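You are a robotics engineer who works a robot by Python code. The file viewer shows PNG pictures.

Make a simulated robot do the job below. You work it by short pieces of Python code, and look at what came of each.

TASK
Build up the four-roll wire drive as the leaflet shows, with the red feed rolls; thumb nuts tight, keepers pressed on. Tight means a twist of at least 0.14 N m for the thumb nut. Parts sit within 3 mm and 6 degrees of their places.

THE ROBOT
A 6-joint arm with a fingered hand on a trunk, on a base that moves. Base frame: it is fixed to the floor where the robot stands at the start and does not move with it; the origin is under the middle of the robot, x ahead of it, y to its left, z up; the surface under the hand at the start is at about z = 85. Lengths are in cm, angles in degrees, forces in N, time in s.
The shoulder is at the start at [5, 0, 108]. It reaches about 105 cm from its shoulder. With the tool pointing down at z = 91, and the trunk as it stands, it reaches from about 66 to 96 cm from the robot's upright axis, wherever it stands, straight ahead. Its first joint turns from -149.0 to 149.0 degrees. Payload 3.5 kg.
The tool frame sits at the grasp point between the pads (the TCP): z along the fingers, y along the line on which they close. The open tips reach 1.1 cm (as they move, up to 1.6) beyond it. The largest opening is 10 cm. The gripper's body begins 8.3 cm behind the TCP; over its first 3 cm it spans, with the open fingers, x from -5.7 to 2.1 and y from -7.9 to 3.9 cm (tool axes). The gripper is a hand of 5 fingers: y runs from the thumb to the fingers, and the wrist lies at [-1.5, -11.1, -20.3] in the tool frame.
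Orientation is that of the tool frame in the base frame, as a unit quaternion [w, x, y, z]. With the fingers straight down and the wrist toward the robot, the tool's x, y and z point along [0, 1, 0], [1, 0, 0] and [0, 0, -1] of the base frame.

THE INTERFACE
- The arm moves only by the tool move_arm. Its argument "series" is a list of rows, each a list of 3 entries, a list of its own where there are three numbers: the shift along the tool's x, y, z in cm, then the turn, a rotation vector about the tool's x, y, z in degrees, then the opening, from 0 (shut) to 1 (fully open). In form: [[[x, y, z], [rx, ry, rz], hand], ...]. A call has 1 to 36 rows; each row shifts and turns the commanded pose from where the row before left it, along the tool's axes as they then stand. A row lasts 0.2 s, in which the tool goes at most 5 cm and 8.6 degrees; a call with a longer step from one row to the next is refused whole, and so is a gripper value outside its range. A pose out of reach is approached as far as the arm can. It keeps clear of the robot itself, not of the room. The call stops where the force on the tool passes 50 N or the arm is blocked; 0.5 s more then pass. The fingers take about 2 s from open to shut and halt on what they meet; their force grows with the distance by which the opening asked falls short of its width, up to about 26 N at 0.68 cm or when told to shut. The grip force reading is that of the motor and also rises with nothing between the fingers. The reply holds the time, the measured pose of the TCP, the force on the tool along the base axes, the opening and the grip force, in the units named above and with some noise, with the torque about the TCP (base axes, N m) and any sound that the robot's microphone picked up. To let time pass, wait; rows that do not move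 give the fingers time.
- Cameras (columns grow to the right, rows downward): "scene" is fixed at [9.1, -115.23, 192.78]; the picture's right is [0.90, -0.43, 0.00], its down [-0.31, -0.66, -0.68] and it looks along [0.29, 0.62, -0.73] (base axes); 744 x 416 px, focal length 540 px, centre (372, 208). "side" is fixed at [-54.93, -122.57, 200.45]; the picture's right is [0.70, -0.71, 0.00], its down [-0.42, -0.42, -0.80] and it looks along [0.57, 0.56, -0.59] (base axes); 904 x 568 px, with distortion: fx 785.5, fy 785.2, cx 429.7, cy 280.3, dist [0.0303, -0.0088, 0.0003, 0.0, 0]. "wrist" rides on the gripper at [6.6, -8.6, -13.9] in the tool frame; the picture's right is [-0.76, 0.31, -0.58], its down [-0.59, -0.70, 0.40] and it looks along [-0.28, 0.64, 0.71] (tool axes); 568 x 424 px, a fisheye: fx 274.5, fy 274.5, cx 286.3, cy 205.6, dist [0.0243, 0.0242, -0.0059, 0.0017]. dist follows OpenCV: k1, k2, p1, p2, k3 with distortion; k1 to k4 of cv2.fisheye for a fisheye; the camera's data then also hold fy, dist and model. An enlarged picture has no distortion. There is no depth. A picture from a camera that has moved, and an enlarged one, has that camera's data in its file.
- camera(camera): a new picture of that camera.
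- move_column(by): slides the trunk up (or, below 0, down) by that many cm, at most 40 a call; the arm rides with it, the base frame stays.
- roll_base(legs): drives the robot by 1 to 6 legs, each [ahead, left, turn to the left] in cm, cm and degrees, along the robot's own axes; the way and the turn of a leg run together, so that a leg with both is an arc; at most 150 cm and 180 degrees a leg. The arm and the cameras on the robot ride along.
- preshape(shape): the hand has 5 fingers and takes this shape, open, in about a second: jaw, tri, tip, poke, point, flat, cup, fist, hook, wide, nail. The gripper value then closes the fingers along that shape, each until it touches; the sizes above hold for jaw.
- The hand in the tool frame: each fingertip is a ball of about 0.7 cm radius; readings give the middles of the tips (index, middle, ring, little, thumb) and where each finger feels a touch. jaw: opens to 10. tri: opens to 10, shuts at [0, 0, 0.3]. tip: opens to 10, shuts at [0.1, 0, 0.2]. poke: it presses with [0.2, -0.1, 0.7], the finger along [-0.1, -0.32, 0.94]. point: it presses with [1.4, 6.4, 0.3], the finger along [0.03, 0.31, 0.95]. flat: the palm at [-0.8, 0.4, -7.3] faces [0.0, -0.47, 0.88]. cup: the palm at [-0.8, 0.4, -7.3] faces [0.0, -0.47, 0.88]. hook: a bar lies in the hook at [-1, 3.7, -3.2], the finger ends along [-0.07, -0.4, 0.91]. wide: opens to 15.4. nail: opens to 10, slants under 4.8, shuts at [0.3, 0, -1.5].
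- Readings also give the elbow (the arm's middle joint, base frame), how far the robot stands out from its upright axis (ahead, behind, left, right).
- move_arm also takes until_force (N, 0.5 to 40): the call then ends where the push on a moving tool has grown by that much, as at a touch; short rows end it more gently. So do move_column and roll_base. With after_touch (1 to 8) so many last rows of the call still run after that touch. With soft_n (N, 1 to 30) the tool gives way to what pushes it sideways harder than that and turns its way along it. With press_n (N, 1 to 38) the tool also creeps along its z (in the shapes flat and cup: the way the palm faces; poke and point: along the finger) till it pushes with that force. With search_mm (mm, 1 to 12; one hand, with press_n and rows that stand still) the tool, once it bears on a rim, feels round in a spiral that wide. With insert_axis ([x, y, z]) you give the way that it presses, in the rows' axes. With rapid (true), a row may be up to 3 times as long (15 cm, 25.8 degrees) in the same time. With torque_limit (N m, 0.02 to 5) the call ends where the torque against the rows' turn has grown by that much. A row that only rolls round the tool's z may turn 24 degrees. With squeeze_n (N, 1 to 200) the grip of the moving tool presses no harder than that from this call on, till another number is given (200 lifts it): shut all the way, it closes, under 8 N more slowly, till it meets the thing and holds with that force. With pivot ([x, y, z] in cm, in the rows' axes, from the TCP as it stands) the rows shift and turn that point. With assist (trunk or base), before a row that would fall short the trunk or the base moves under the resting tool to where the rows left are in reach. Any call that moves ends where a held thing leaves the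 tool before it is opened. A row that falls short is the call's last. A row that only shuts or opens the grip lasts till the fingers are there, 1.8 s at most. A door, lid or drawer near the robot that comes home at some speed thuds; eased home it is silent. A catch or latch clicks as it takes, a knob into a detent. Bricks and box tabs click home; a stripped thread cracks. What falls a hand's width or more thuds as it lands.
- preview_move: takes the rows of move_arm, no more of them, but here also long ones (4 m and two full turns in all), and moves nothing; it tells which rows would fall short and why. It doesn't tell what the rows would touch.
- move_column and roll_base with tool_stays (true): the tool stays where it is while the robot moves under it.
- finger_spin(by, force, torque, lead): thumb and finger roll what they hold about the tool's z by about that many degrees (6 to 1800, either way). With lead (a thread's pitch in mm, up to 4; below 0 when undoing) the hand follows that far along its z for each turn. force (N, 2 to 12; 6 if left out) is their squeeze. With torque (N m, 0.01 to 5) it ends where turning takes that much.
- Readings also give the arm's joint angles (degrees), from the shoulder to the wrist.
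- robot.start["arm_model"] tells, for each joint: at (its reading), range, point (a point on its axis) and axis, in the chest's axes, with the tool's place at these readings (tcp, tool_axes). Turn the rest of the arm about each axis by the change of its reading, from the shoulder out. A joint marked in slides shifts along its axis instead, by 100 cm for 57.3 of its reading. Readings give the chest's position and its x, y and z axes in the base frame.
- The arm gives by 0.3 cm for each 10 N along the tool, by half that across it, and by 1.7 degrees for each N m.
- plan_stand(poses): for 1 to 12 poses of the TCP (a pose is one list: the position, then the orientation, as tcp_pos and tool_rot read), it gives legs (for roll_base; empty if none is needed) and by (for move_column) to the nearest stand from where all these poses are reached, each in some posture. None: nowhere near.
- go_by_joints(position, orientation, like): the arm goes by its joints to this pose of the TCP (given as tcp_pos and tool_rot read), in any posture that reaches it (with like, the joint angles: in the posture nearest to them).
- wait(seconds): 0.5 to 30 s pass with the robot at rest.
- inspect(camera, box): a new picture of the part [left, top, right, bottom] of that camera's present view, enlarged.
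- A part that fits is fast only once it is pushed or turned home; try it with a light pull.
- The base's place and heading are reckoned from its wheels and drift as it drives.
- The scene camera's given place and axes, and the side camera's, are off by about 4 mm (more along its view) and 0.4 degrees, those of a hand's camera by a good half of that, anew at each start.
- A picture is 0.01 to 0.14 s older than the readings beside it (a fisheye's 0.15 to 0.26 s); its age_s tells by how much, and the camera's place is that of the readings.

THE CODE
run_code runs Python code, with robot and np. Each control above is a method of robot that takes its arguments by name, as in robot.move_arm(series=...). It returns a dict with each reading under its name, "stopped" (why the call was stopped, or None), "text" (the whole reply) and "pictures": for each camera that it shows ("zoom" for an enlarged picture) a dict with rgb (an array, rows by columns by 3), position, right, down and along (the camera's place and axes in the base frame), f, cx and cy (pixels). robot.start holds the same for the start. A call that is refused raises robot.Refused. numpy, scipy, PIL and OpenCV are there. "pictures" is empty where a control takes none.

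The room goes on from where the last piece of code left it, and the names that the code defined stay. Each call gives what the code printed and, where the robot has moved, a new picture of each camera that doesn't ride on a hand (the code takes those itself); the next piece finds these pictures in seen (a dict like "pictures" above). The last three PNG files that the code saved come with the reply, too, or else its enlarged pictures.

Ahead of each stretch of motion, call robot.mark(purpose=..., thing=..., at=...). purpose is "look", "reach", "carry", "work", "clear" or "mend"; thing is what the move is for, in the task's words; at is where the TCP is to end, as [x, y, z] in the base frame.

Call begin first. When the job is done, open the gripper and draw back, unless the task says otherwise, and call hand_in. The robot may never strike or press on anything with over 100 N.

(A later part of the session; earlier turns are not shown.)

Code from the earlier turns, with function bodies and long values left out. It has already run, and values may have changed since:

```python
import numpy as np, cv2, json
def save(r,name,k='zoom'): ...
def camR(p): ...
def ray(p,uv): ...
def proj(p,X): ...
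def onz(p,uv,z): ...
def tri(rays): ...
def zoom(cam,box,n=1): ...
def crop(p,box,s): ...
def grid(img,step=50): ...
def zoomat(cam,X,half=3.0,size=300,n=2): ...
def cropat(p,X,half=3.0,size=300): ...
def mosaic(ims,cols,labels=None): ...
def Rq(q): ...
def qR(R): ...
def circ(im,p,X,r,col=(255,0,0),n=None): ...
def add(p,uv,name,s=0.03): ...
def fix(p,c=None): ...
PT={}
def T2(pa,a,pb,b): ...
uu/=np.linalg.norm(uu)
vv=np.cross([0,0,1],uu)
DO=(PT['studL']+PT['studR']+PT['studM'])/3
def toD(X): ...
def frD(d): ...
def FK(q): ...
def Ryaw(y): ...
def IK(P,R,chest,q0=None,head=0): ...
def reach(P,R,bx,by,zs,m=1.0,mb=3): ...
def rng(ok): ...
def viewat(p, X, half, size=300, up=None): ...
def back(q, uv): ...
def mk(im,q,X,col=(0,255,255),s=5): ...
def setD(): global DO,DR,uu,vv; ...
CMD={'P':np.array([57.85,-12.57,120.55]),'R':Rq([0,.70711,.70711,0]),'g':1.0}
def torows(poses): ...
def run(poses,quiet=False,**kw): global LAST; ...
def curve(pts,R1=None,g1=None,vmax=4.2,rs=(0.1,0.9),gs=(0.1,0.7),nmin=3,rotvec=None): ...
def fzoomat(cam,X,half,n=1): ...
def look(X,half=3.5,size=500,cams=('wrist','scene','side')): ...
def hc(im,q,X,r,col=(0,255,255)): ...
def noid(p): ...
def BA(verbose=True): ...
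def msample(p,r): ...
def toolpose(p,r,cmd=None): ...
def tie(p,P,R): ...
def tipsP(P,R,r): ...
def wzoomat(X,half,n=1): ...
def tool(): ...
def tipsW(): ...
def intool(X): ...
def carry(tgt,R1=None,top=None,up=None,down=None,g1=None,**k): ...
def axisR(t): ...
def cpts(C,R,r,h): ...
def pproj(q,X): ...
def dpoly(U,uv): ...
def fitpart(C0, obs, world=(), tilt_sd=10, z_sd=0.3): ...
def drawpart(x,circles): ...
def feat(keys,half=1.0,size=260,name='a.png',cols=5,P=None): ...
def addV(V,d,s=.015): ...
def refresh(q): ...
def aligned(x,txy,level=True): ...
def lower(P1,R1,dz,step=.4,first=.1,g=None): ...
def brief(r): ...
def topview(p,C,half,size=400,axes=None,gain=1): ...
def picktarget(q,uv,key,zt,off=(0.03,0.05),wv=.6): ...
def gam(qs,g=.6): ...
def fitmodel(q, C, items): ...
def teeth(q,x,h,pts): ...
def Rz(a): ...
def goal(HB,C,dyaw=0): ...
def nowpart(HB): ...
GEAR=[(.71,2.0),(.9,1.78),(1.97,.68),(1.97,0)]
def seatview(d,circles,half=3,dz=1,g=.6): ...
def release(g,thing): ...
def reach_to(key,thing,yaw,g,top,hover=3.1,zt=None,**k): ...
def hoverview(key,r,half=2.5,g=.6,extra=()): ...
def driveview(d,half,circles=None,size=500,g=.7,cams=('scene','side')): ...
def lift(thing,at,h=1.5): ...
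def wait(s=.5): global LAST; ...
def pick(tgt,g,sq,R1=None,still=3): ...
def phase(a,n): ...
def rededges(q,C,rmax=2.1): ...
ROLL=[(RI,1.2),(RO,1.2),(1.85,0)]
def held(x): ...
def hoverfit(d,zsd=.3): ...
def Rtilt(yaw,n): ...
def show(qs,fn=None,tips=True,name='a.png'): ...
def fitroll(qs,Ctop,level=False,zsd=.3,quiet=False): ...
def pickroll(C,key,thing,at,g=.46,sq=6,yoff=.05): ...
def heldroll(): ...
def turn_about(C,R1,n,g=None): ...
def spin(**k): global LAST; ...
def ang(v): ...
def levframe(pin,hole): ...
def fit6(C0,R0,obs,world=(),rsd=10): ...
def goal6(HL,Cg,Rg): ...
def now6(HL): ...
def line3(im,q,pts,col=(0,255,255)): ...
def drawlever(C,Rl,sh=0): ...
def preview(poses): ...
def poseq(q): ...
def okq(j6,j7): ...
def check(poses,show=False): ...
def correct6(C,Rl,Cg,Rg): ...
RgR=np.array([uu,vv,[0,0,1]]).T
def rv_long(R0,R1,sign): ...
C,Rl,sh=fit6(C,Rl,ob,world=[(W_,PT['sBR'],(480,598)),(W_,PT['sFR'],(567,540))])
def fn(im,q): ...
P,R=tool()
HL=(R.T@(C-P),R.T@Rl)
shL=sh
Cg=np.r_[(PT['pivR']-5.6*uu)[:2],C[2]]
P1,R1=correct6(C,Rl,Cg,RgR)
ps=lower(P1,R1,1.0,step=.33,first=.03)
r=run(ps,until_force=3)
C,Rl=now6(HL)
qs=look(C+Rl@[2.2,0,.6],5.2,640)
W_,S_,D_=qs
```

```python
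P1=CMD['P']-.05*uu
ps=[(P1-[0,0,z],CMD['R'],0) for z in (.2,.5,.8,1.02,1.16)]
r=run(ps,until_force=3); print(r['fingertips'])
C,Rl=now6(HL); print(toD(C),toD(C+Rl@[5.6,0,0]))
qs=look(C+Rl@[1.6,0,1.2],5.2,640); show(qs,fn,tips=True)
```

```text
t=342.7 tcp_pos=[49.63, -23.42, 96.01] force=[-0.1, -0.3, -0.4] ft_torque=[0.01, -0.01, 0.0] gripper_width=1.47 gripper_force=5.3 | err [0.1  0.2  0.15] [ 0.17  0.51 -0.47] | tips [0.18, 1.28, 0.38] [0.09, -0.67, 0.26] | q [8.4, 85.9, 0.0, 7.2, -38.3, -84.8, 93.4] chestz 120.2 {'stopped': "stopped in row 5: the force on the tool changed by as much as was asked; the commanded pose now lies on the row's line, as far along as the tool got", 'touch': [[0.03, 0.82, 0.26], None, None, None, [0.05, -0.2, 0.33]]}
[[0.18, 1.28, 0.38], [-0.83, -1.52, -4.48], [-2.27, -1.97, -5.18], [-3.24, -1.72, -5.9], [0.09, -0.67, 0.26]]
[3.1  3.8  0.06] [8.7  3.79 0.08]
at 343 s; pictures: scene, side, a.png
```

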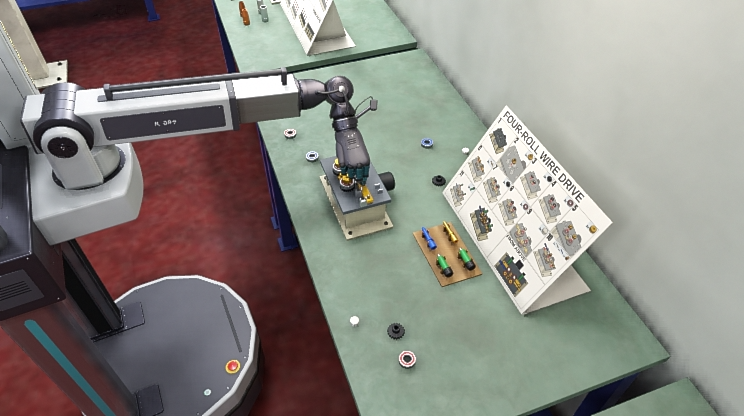

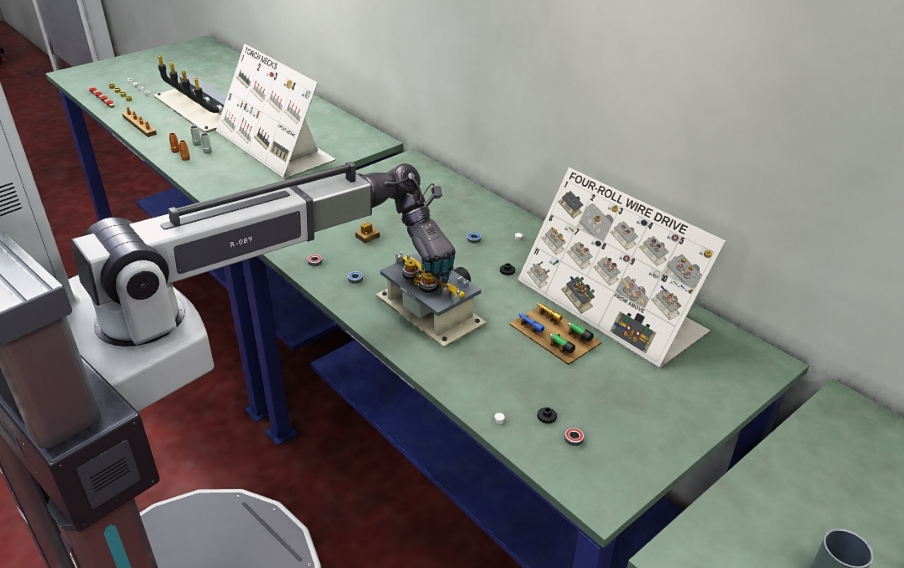

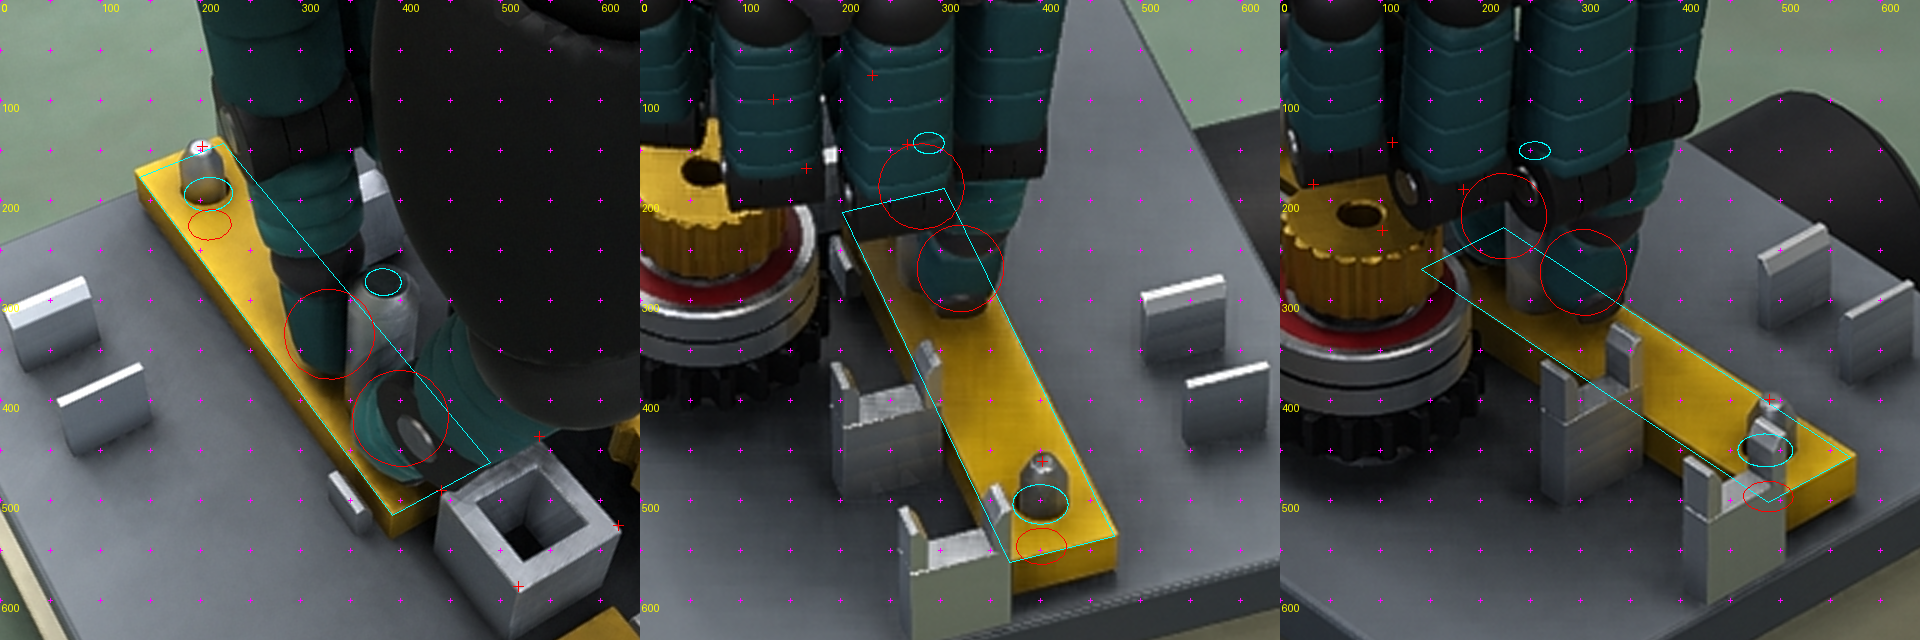

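```python
P=CMD['P'].copy(); R=CMD['R']
robot.mark(purpose='clear',thing='right lever',at=[float(v) for v in (P+.45*uu+[0,0,4.5]).round(1)])
r=run([(P+.1*uu,R,.17),(P+.28*uu,R,.17),(P+.45*uu+[0,0,.08],R,.17),(P+.45*uu+[0,0,.15],R,.17)]); print(r['fingertips'],r.get('touch'))
print(GEAR,ROLL)
```

```text
t=344.0 tcp_pos=[49.66, -23.84, 96.2] force=[0.6, 1.9, -0.3] ft_torque=[0.01, -0.02, 0.0] gripper_width=0.62 gripper_force=0.0 | err [0.07 0.03 0.04] [ 0.28  0.38 -0.58] | tips [0.08, 1.06, 0.28] [0.06, -1.05, 0.33] | q [8.8, 86.1, 0.0, 7.2, -38.3, -84.7, 93.0] chestz 120.2 {'touch': [[-0.13, 0.51, 0.19], None, None, None, [-0.06, -0.46, 0.4]]}
[[0.08, 1.06, 0.28], [-0.78, -1.49, -4.37], [-2.32, -1.82, -5.06], [-3.24, -1.72, -5.9], [0.06, -1.05, 0.33]] [[-0.13, 0.51, 0.19], None, None, None, [-0.06, -0.46, 0.4]]
[(0.71, 2.0), (0.9, 1.78), (1.97, 0.68), (1.97, 0)] [(1.16, 1.2), (1.62, 1.2), (1.85, 0)]
at 344 s; pictures: scene, side
```

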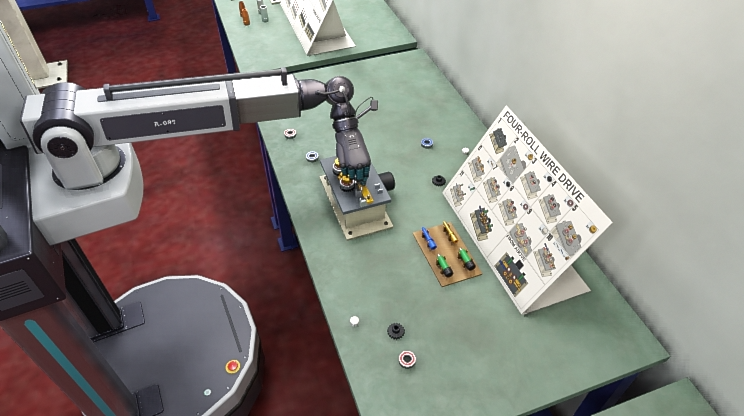

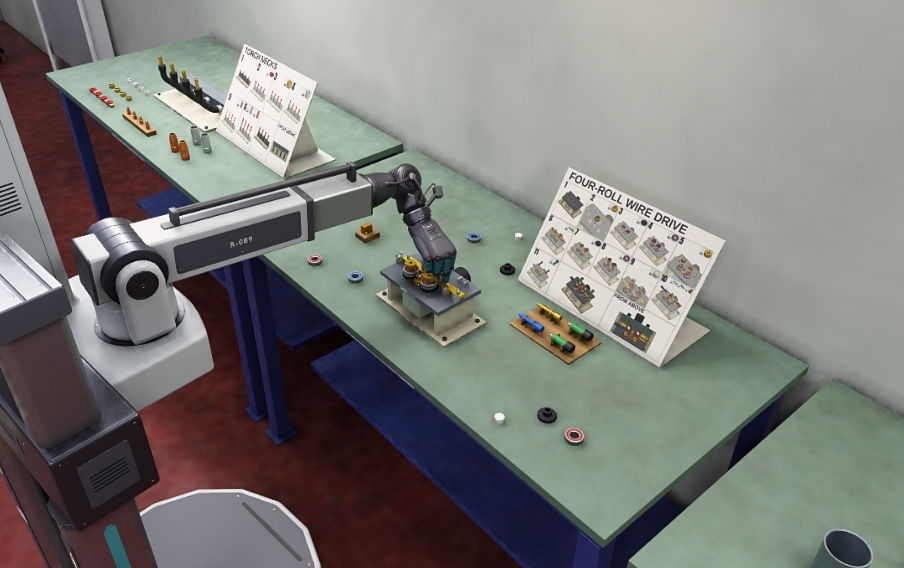

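```python
r=run([(CMD['P'],CMD['R'],.2)]); print(r['fingertips'],r.get('touch'))
Cl=frD([3.19,3.78,0]); 
qs=look(Cl+[0,0,1.5],4,640); C,Rl=Cl,RgR; show(qs,drawlever(Cl,RgR,shL),tips=True)
```

```text
t=344.4 tcp_pos=[49.66, -23.85, 96.19] force=[-0.3, 1.6, -0.4] ft_torque=[0.01, -0.01, -0.02] gripper_width=1.65 gripper_force=0.1 | err [0.07 0.02 0.03] [ 0.28  0.38 -0.58] | tips [0.06, 1.09, 0.26] [0.09, -0.98, 0.35] | q [8.8, 86.1, 0.0, 7.2, -38.3, -84.7, 93.0] chestz 120.21 {'mean force': [0.38, 1.51, -0.31], 'touch': [[-0.04, 0.49, 0.25], None, None, None, [0.0, -0.48, 0.3]]}
[[0.06, 1.09, 0.26], [-0.78, -1.49, -4.37], [-2.32, -1.82, -5.06], [-3.24, -1.72, -5.9], [0.09, -0.98, 0.35]] [[-0.04, 0.49, 0.25], None, None, None, [0.0, -0.48, 0.3]]
at 344 s; pictures: scene, side, a.png
```

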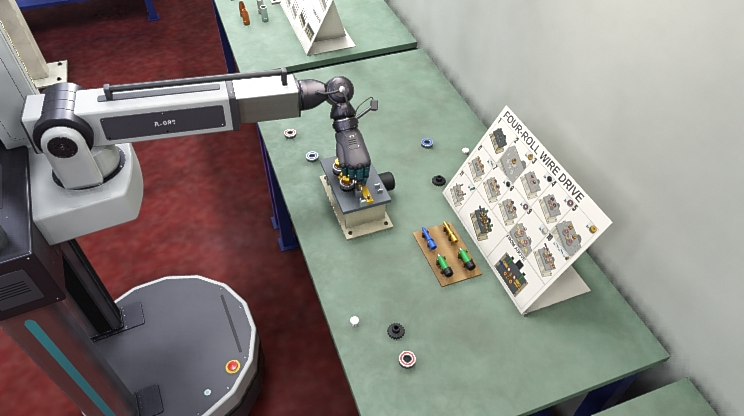

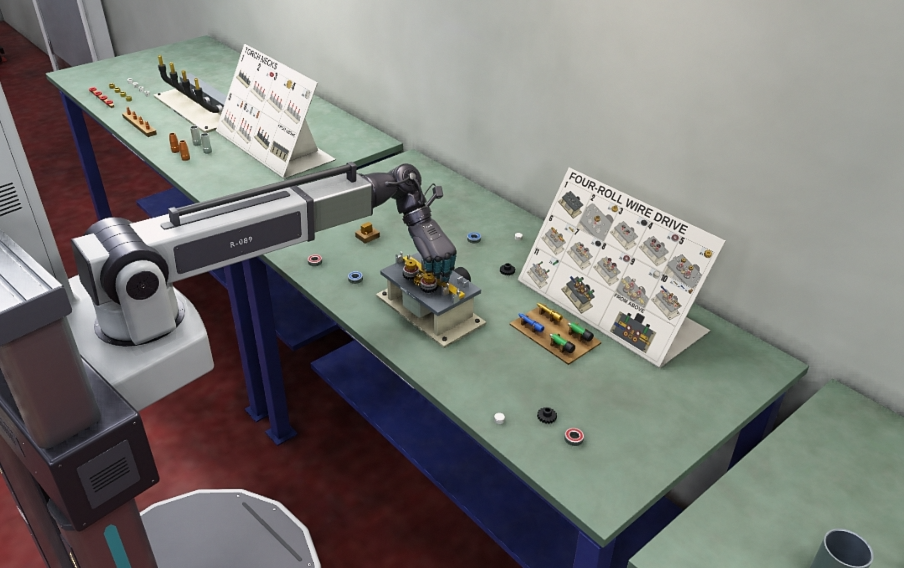

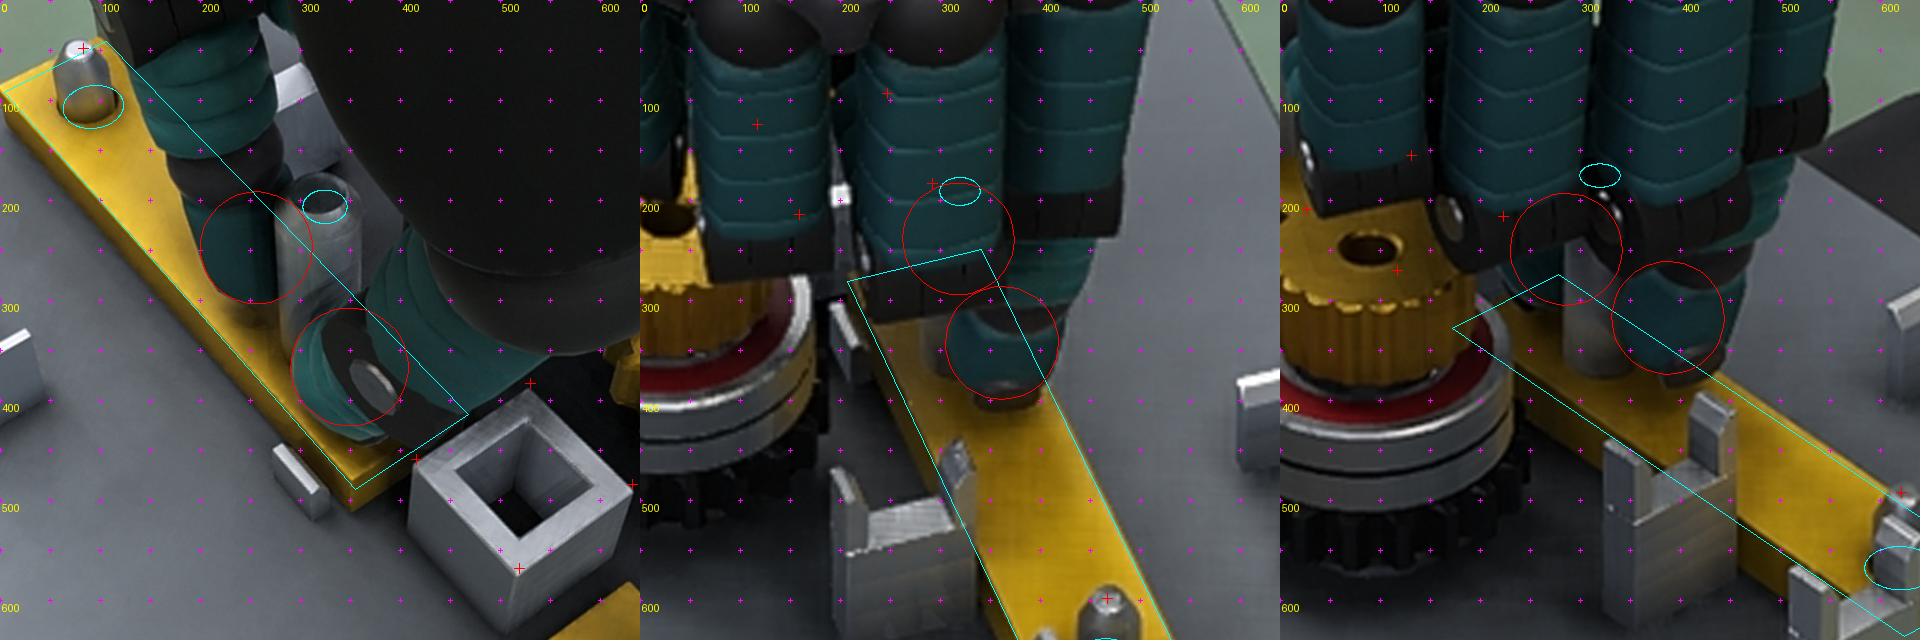

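```python
r=wait(.5); print(r['fingertips'],r.get('touch'))
qs=look(Cl+[0,0,1.5],4,640); show(qs,drawlever(Cl,RgR,shL),tips=True)
```

```text
t=344.9 tcp_pos=[49.65, -23.85, 96.19] force=[0.1, 0.2, 0.6] ft_torque=[0.01, 0.0, 0.0] gripper_width=0.98 gripper_force=0.0 | err [0.06 0.02 0.03] [ 0.28  0.38 -0.58] | tips [0.23, 1.12, 0.33] [0.07, -1.11, 0.18] | q [8.8, 86.1, 0.0, 7.2, -38.3, -84.7, 93.0] chestz 120.21 {'mean force': [0.07, 1.52, 0.15], 'touch': [[0.08, 0.46, 0.17], None, None, None, [0.01, -0.45, 0.28]]}
[[0.23, 1.12, 0.33], [-0.78, -1.49, -4.37], [-2.32, -1.82, -5.06], [-3.24, -1.72, -5.9], [0.07, -1.11, 0.18]] [[0.08, 0.46, 0.17], None, None, None, [0.01, -0.45, 0.28]]
at 346 s; pictures: scene, side, a.png
```

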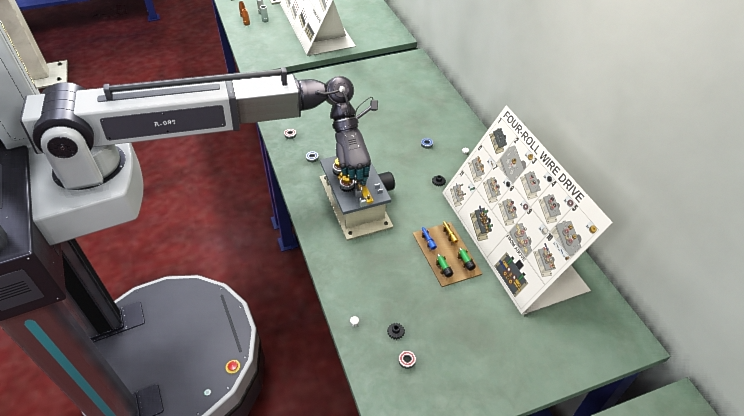

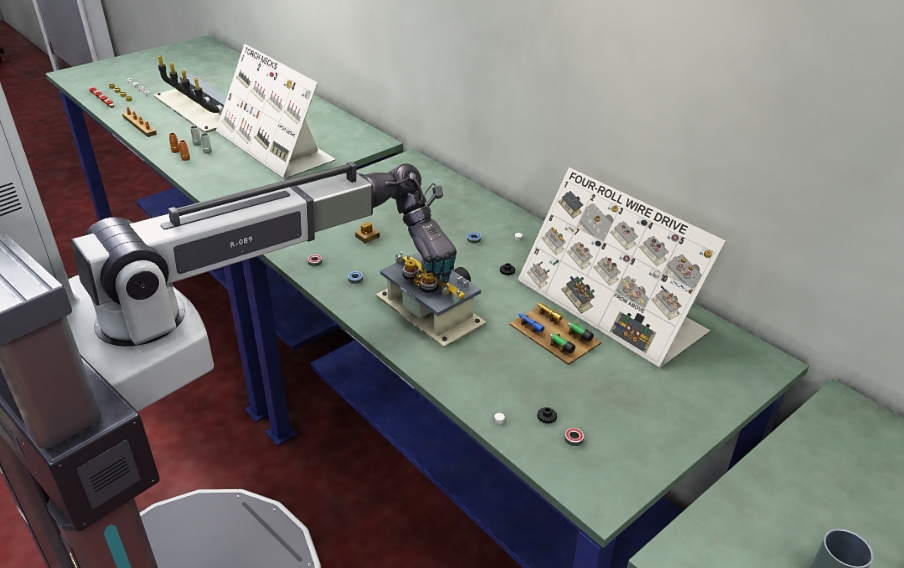

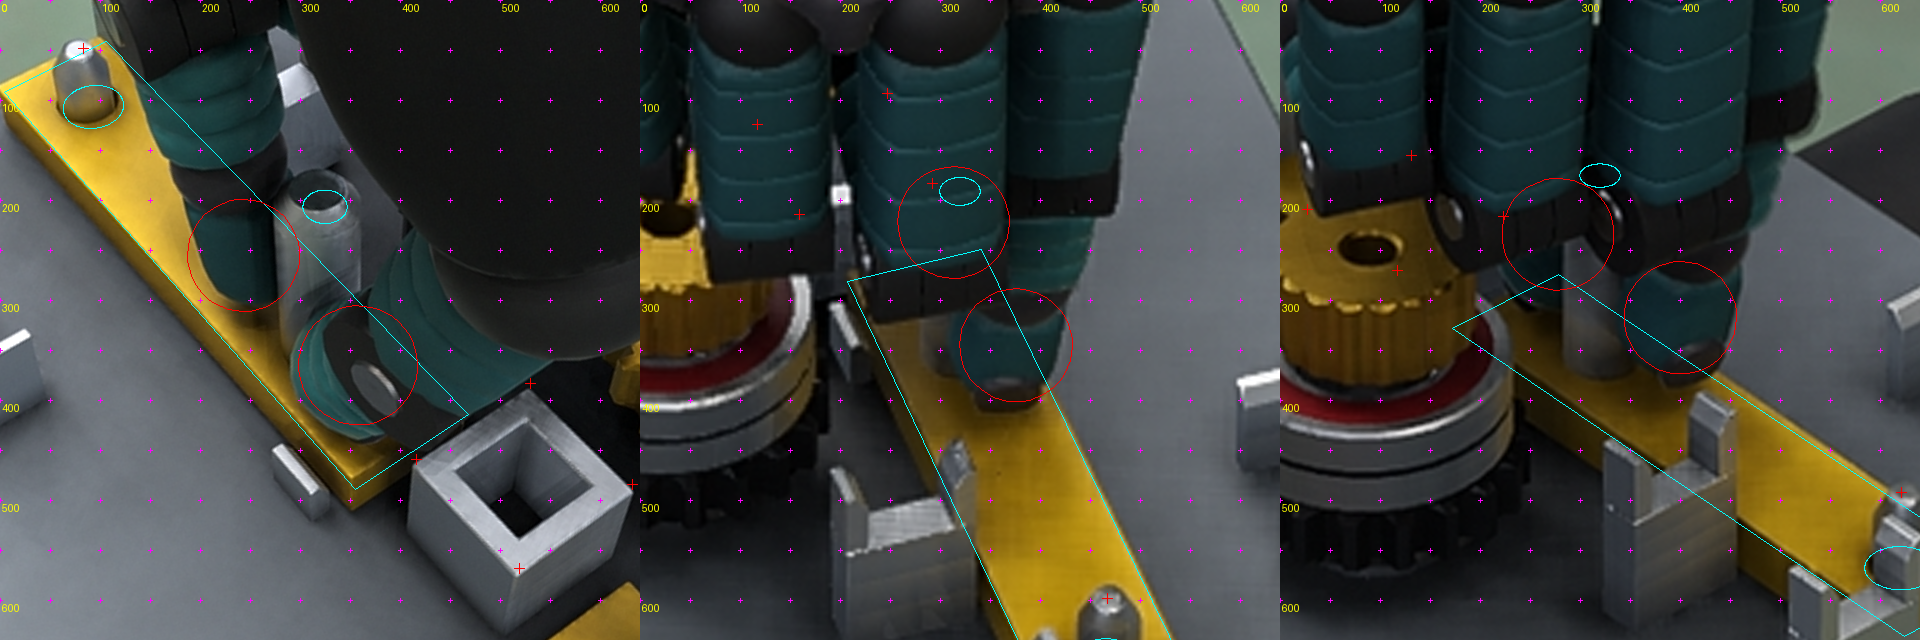

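```python
r=run([(CMD['P'],CMD['R'],.24)]); print(r['fingertips'],r.get('touch'))
qs=look(Cl+[0,0,1.5],4,640); show(qs,drawlever(Cl,RgR,shL),tips=True)
```

```text
t=347.4 tcp_pos=[49.65, -23.87, 96.19] force=[0.2, 1.5, -0.2] ft_torque=[0.0, 0.02, 0.02] gripper_width=2.14 gripper_force=0.0 | err [ 0.06 -0.    0.03] [ 0.28  0.38 -0.58] | tips [0.1, 1.12, 0.16] [0.07, -1.11, 0.18] | q [8.8, 86.1, 0.0, 7.2, -38.3, -84.7, 93.0] chestz 120.21 {'mean force': [0.43, 1.37, 0.02], 'touch': [None, None, None, None, [-0.06, -0.37, 0.28]]}
[[0.1, 1.12, 0.16], [-0.78, -1.49, -4.37], [-2.32, -1.82, -5.06], [-3.24, -1.72, -5.9], [0.07, -1.11, 0.18]] [None, None, None, None, [-0.06, -0.37, 0.28]]
at 347 s; pictures: scene, side, a.png
```

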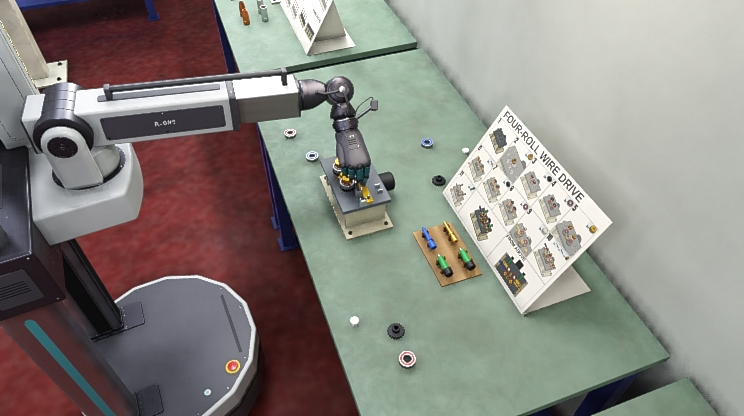

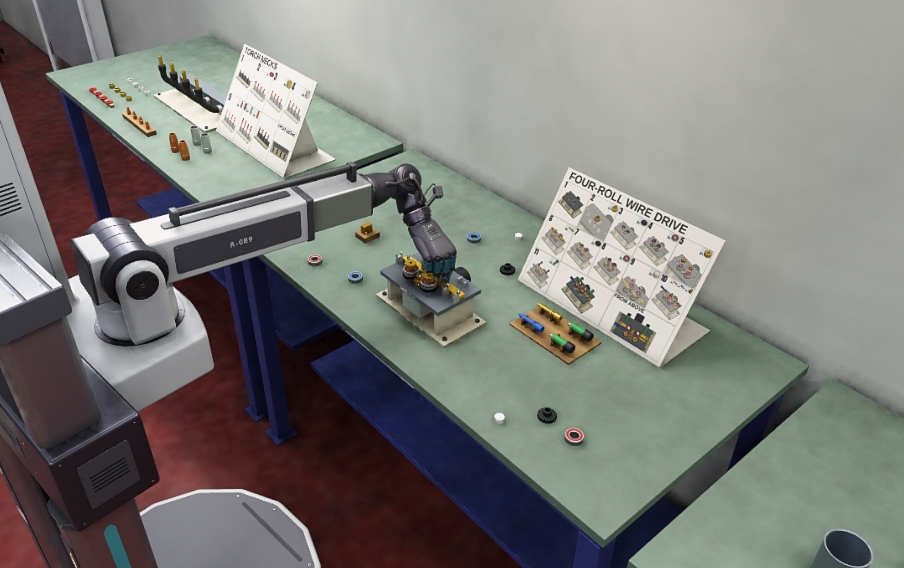

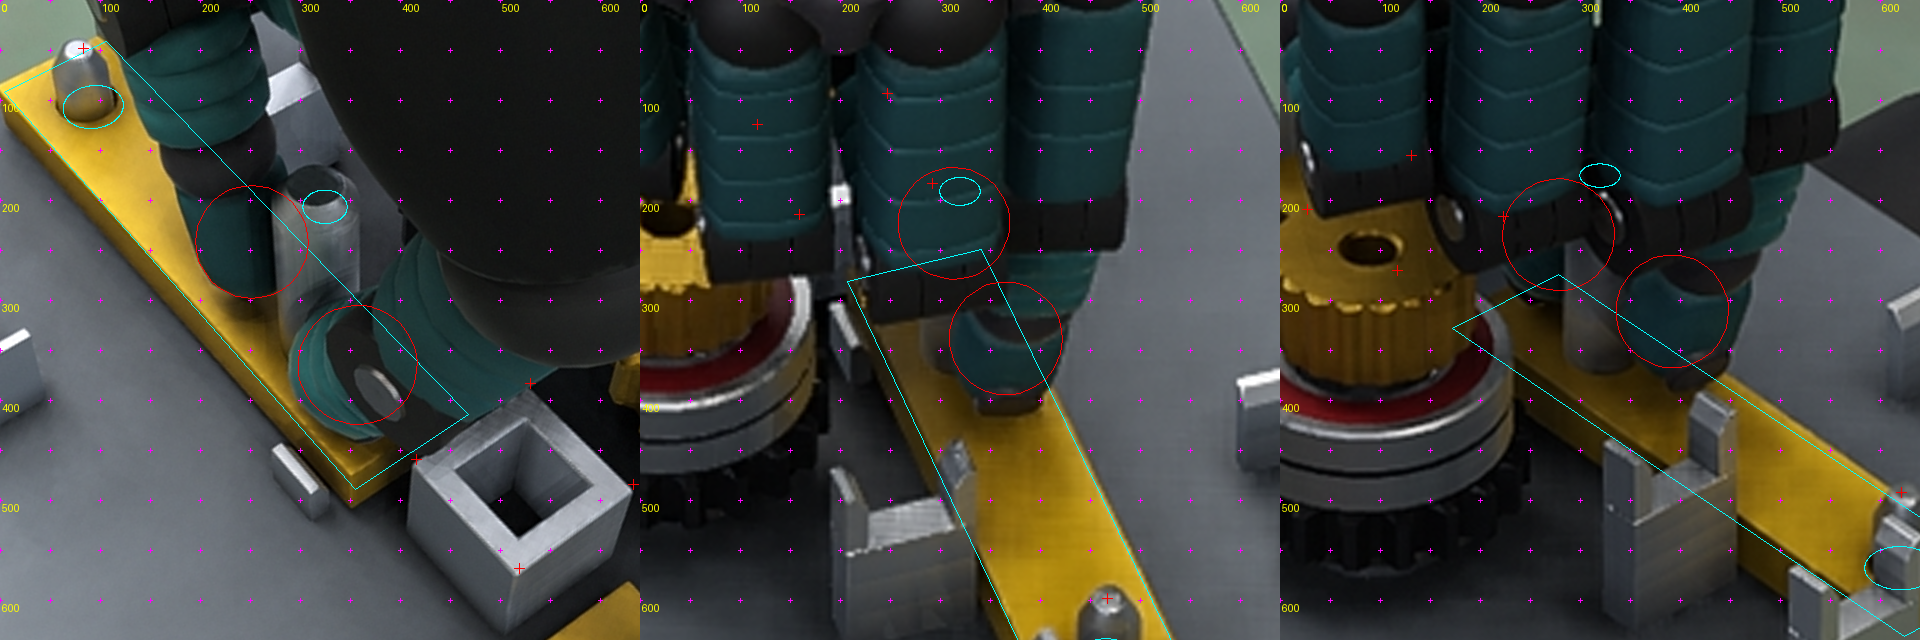

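```python
P=CMD['P'].copy(); R=CMD['R']
r=run([(P-.12*uu,R,.24),(P-.25*uu,R,.24),(P-.25*uu,R,.24),(P-.25*uu,R,.24)]); print(r['fingertips'],r.get('touch'))
qs=look(Cl+[0,0,1.5],4,640); show(qs,drawlever(Cl,RgR,shL),tips=True)
```

```text
t=348.6 tcp_pos=[49.51, -23.62, 96.15] force=[-0.7, -0.8, 0.0] ft_torque=[0.02, -0.02, -0.02] gripper_width=0.91 gripper_force=0.0 | err [-0.1  -0.   -0.01] [ 0.28  0.38 -0.58] | tips [0.07, 1.12, 0.28] [0.1, -1.19, 0.16] | q [8.6, 86.0, 0.0, 7.2, -38.3, -84.7, 93.1] chestz 120.21 {'mean force': [0.07, -0.79, -0.18], 'touch': [[-0.08, 0.62, 0.14], None, None, None, None]}
[[0.07, 1.12, 0.28], [-0.78, -1.49, -4.37], [-2.32, -1.82, -5.06], [-3.24, -1.72, -5.9], [0.1, -1.19, 0.16]] [[-0.08, 0.62, 0.14], None, None, None, None]
at 350 s; pictures: scene, side, a.png
```

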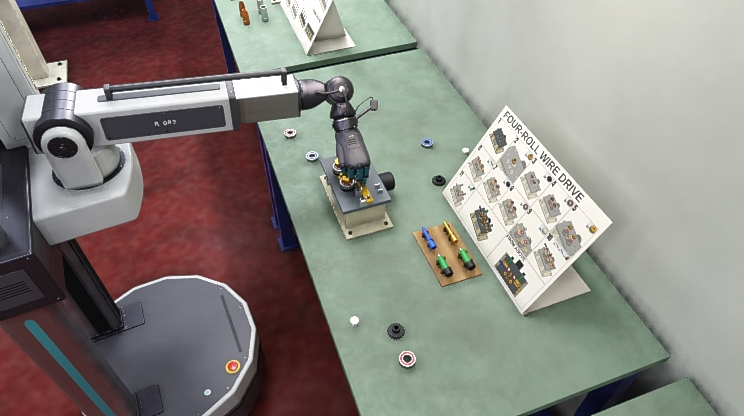

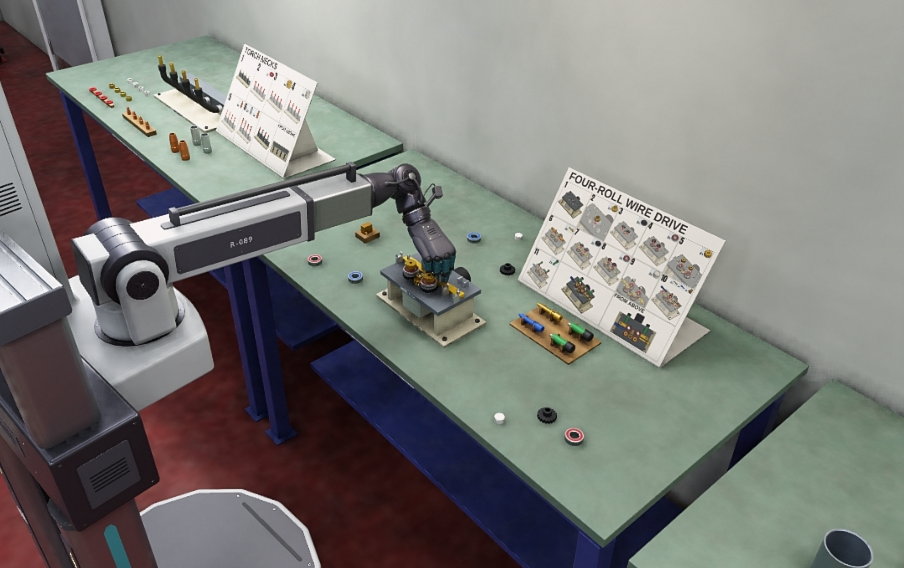

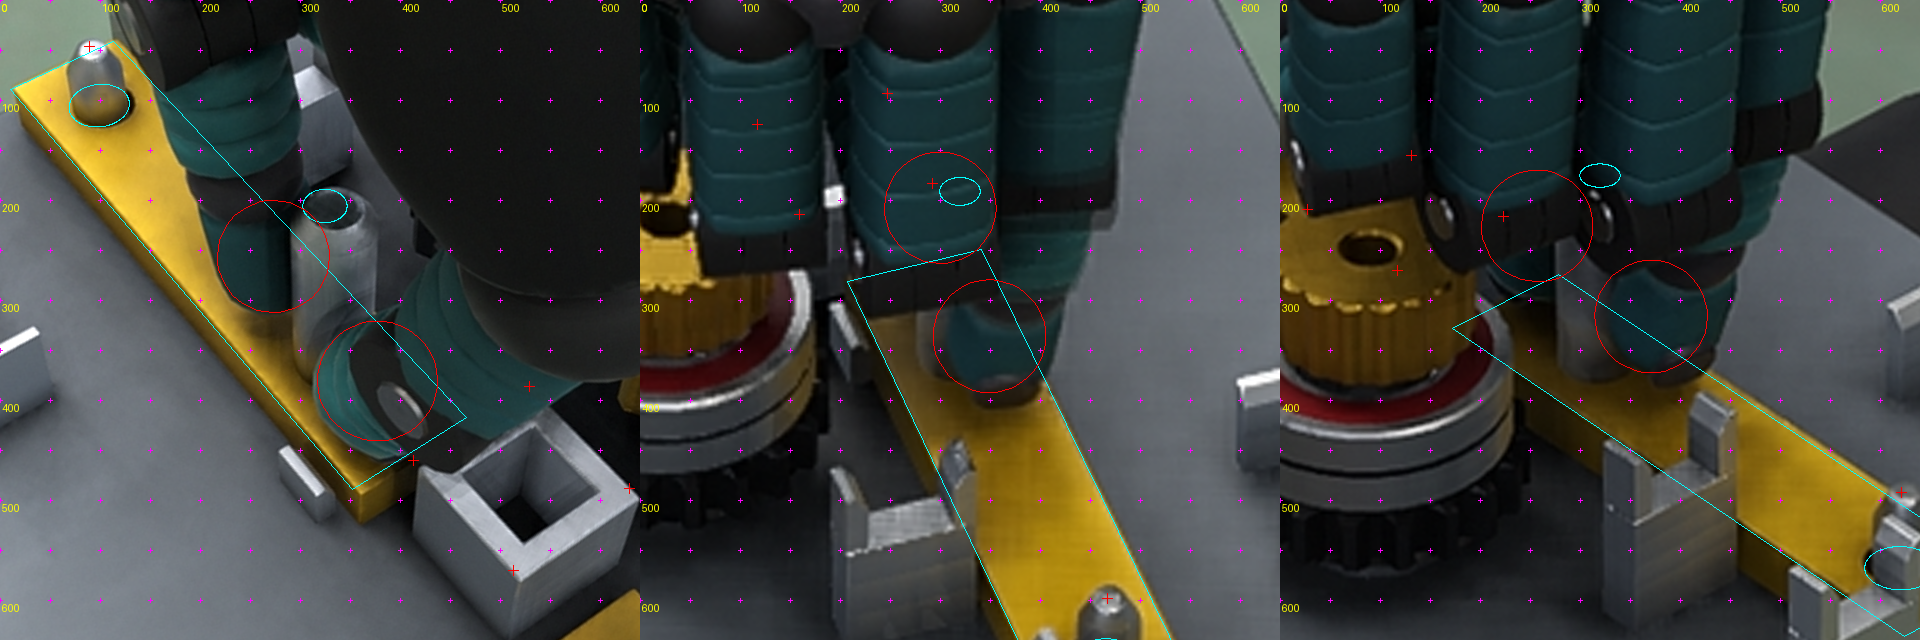

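```python
P=CMD['P'].copy()+.1*uu; R=CMD['R']
r=run([(P+[0,0,z],R,.24) for z in (.05,.3,.65,1.0)]); print(r['fingertips'],r.get('touch'))
qs=look(Cl+[0,0,1.5],4,640); show(qs,drawlever(Cl,RgR,shL),tips=True)
```

```text
t=350.8 tcp_pos=[49.67, -23.89, 97.13] force=[0.0, -1.0, -0.2] ft_torque=[0.04, 0.01, -0.04] gripper_width=0.85 gripper_force=0.2 | err [ 0.07 -0.17 -0.03] [ 0.28  0.38 -0.58] | tips [0.16, 1.1, 0.24] [0.1, -1.19, 0.16] | q [8.6, 86.9, 0.0, 7.2, -38.3, -85.4, 92.5] chestz 120.21 {'touch': [[-0.18, 0.45, 0.27], None, None, None, None]}
[[0.16, 1.1, 0.24], [-0.78, -1.49, -4.37], [-2.32, -1.82, -5.06], [-3.24, -1.72, -5.9], [0.1, -1.19, 0.16]] [[-0.18, 0.45, 0.27], None, None, None, None]
at 351 s; pictures: scene, side, a.png
```

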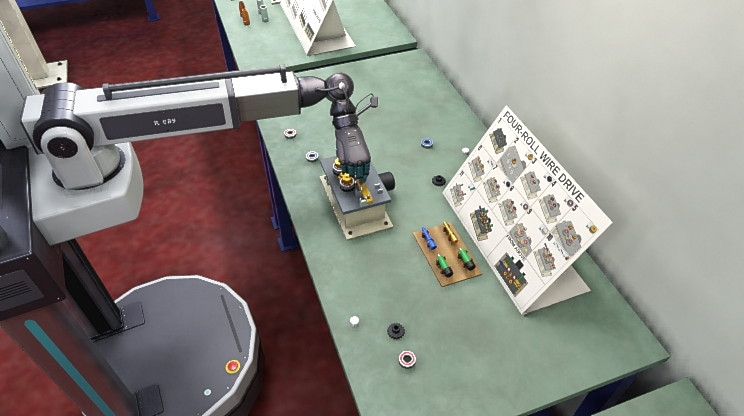

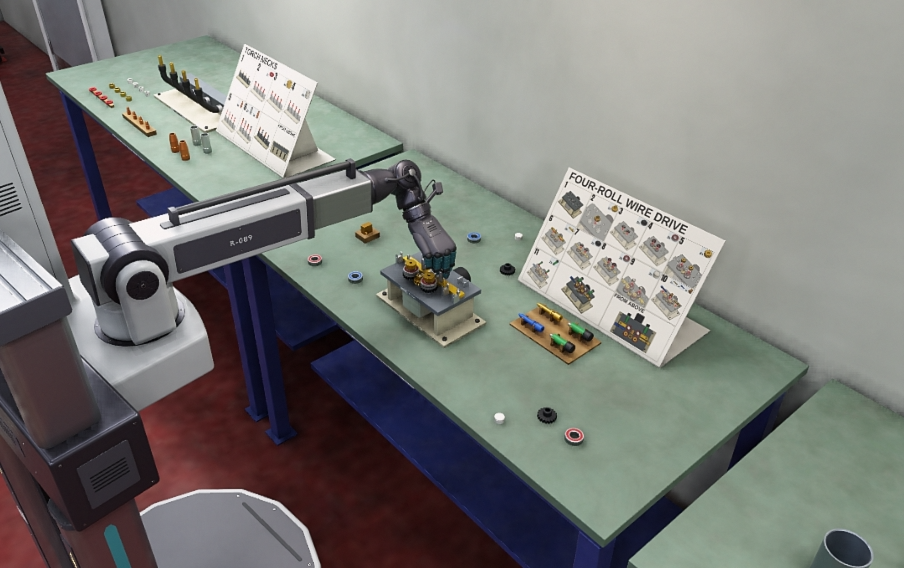

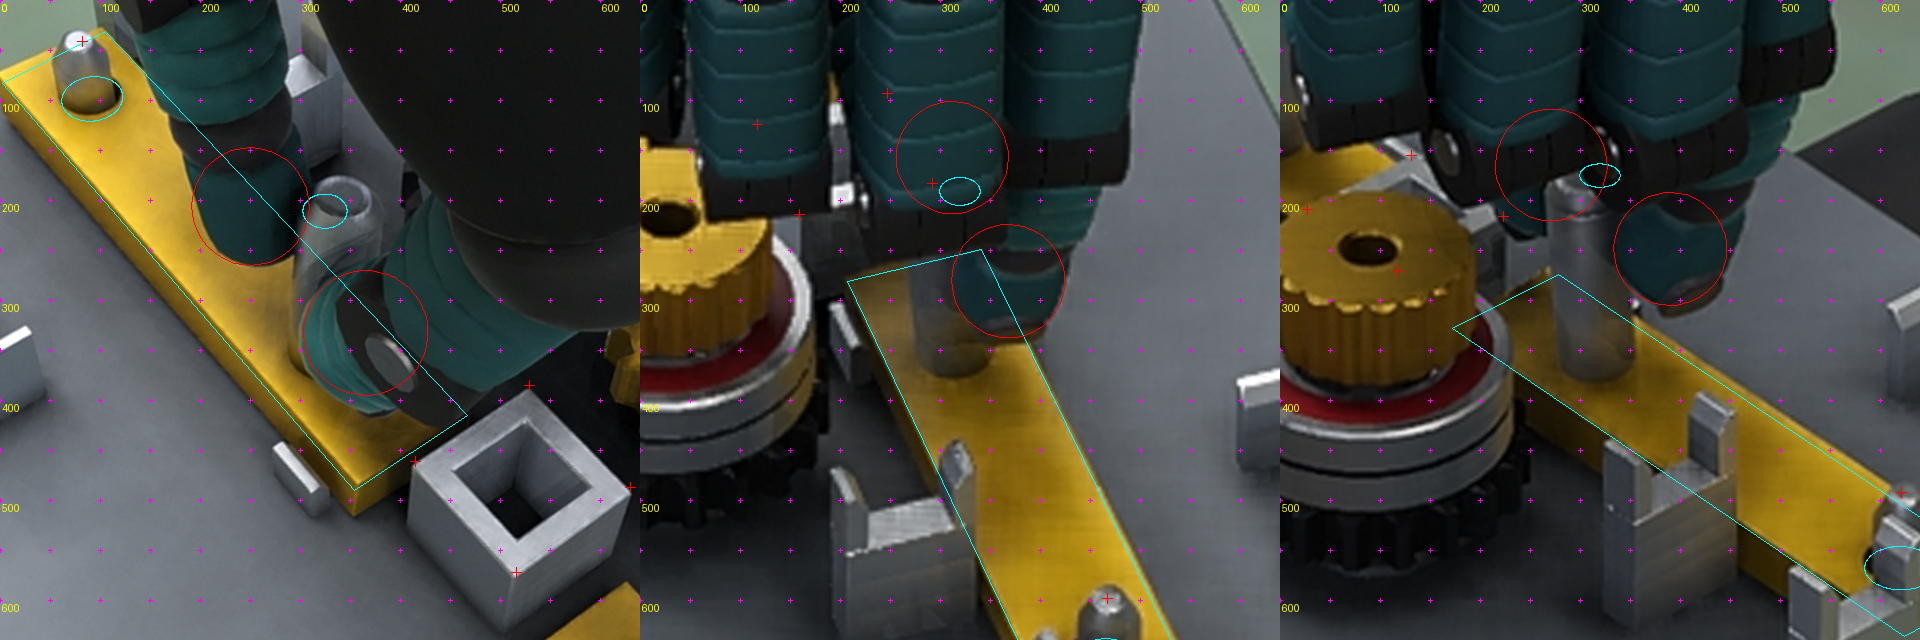

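```python
r=run([(CMD['P'],CMD['R'],.4)]); print(r['fingertips'],r.get('touch'))
qs=look(Cl+[0,0,1.5],4,640); show(qs,drawlever(Cl,RgR,shL),tips=True)
```

```text
t=352.7 tcp_pos=[49.67, -23.87, 97.15] force=[0.1, 1.0, 0.7] ft_torque=[-0.01, 0.03, 0.01] gripper_width=3.95 gripper_force=0.1 | err [ 0.07 -0.15 -0.01] [ 0.28  0.38 -0.58] | tips [0.04, 2.63, 0.45] [0.09, -2.8, 0.33] | q [8.6, 86.9, 0.0, 7.2, -38.3, -85.4, 92.5] chestz 120.21 {'mean force': [0.17, 0.04, -0.01]}
[[0.04, 2.63, 0.45], [-0.92, -1.23, -3.29], [-2.36, -1.74, -4.07], [-3.33, -1.59, -5.02], [0.09, -2.8, 0.33]] None
at 353 s; pictures: scene, side, a.png
```

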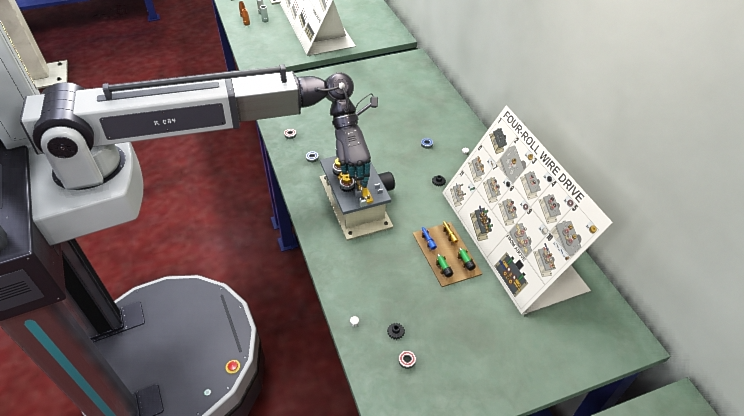

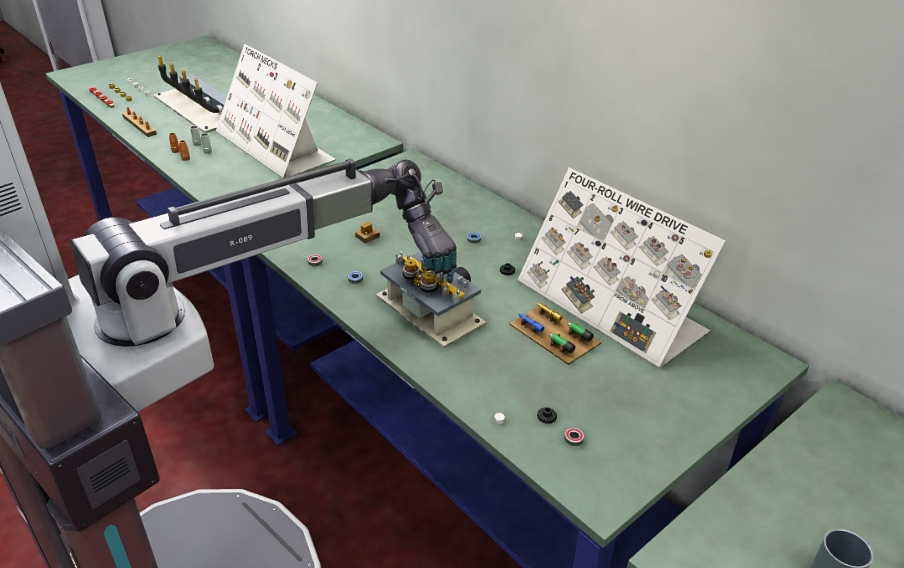

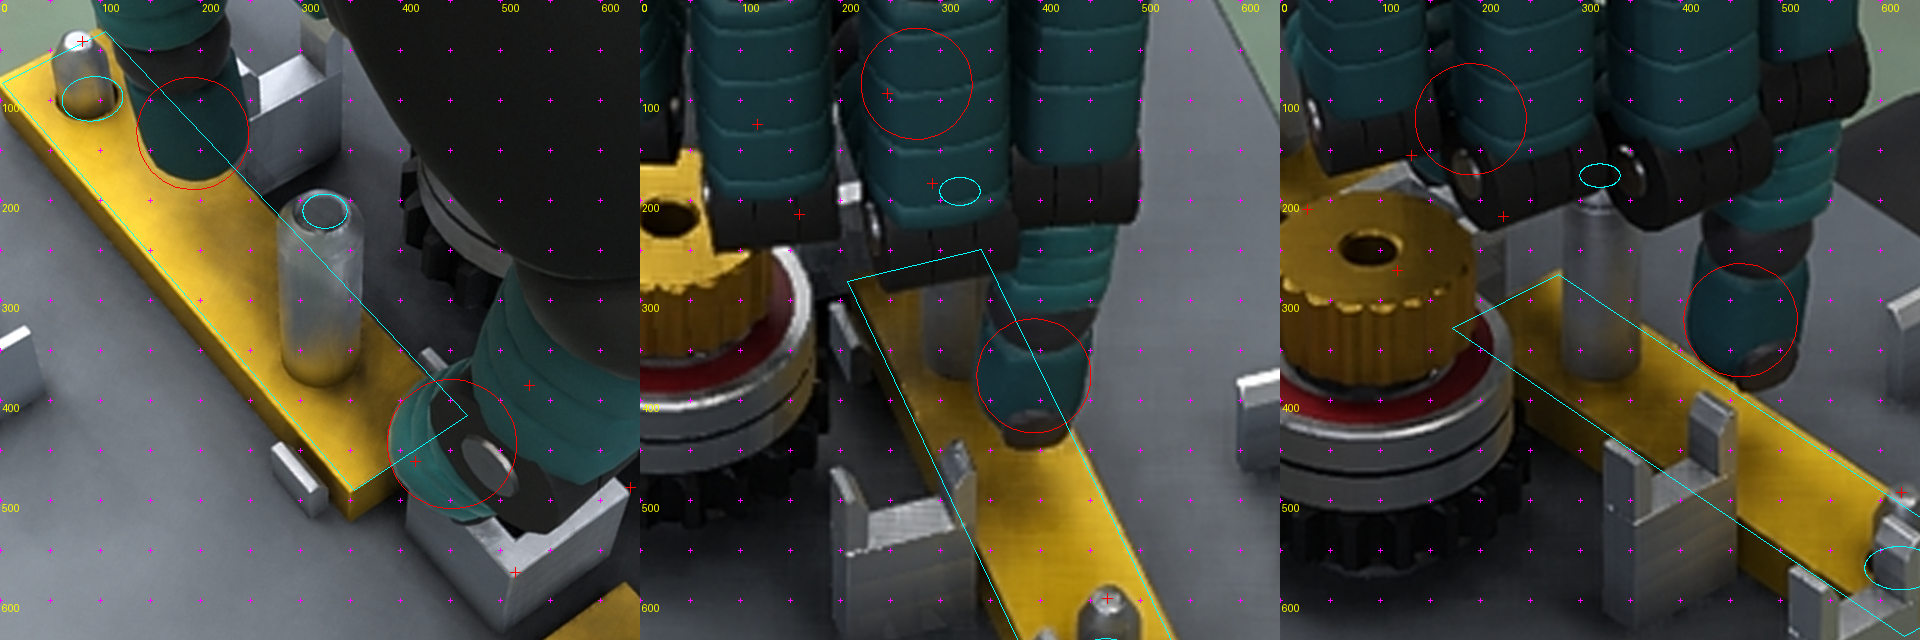

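```python
tgt=np.r_[PT['gearC'][:2],PT['gearC'][2]+3.1]
ps=carry(tgt,Ryaw(-35),top=106,g1=.26,rs=(.25,.85),gs=(.3,.6),down=9)
print(np.array([np.r_[p,ang(R[:,1]),g] for p,R,g in ps]).round(2)); assert check(ps)
assert all(np.linalg.norm((p-CMD['P'])[:2])<.45 for p,R,g in ps if p[2]<99.5 and p[0]<58)
robot.mark(purpose='reach',thing='black gear',at=[float(v) for v in np.r_[tgt[:2],86.9].round(1)])
r=run(ps)
ex=driveview([0,2.5,2],6.5,[((3.19,3.78,3.72),.25),((-3.19,3.78,3.72),.25),((3.19,3.78,.8),.5),((-3.19,3.78,.8),.5)],500)
q=hoverview('gearC',.71,extra=ex)
```

```text
[[ 49.6  -23.72  97.6  -97.37   0.4 ]
 [ 49.61 -23.72  98.9  -97.37   0.4 ]
 [ 49.79 -23.72 101.07 -97.37   0.4 ]
 [ 51.45 -23.71 103.42 -97.18   0.4 ]
 [ 54.68 -23.69 103.69 -92.65   0.38]
 [ 57.91 -23.67 103.2  -84.52   0.35]
 [ 61.08 -23.65 102.44 -76.37   0.32]
 [ 64.21 -23.63 101.49 -68.21   0.29]
 [ 67.26 -23.61 100.34 -60.06   0.26]
 [ 70.19 -23.59  98.9  -51.91   0.26]
 [ 72.65 -23.58  96.79 -43.76   0.26]
 [ 73.71 -23.57  93.99 -36.7    0.26]
 [ 73.86 -23.57  91.82 -35.     0.26]
 [ 73.87 -23.57  90.51 -35.     0.26]
 [ 73.87 -23.57  90.08 -35.     0.26]]
t=356.0 tcp_pos=[73.79, -23.58, 90.0] force=[-0.1, -0.1, 0.6] ft_torque=[-0.01, -0.02, 0.01] gripper_width=2.5 gripper_force=0.0 | err [-0.08 -0.01 -0.08] [ 0.1   0.31 -0.49] | tips [0.11, 2.1, 0.38] [0.03, -2.11, 0.28] | q [11.7, 82.6, 0.0, 16.6, -18.3, -49.8, 31.5] chestz 120.21 {}
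at 356 s; pictures: scene, side, a.png
```

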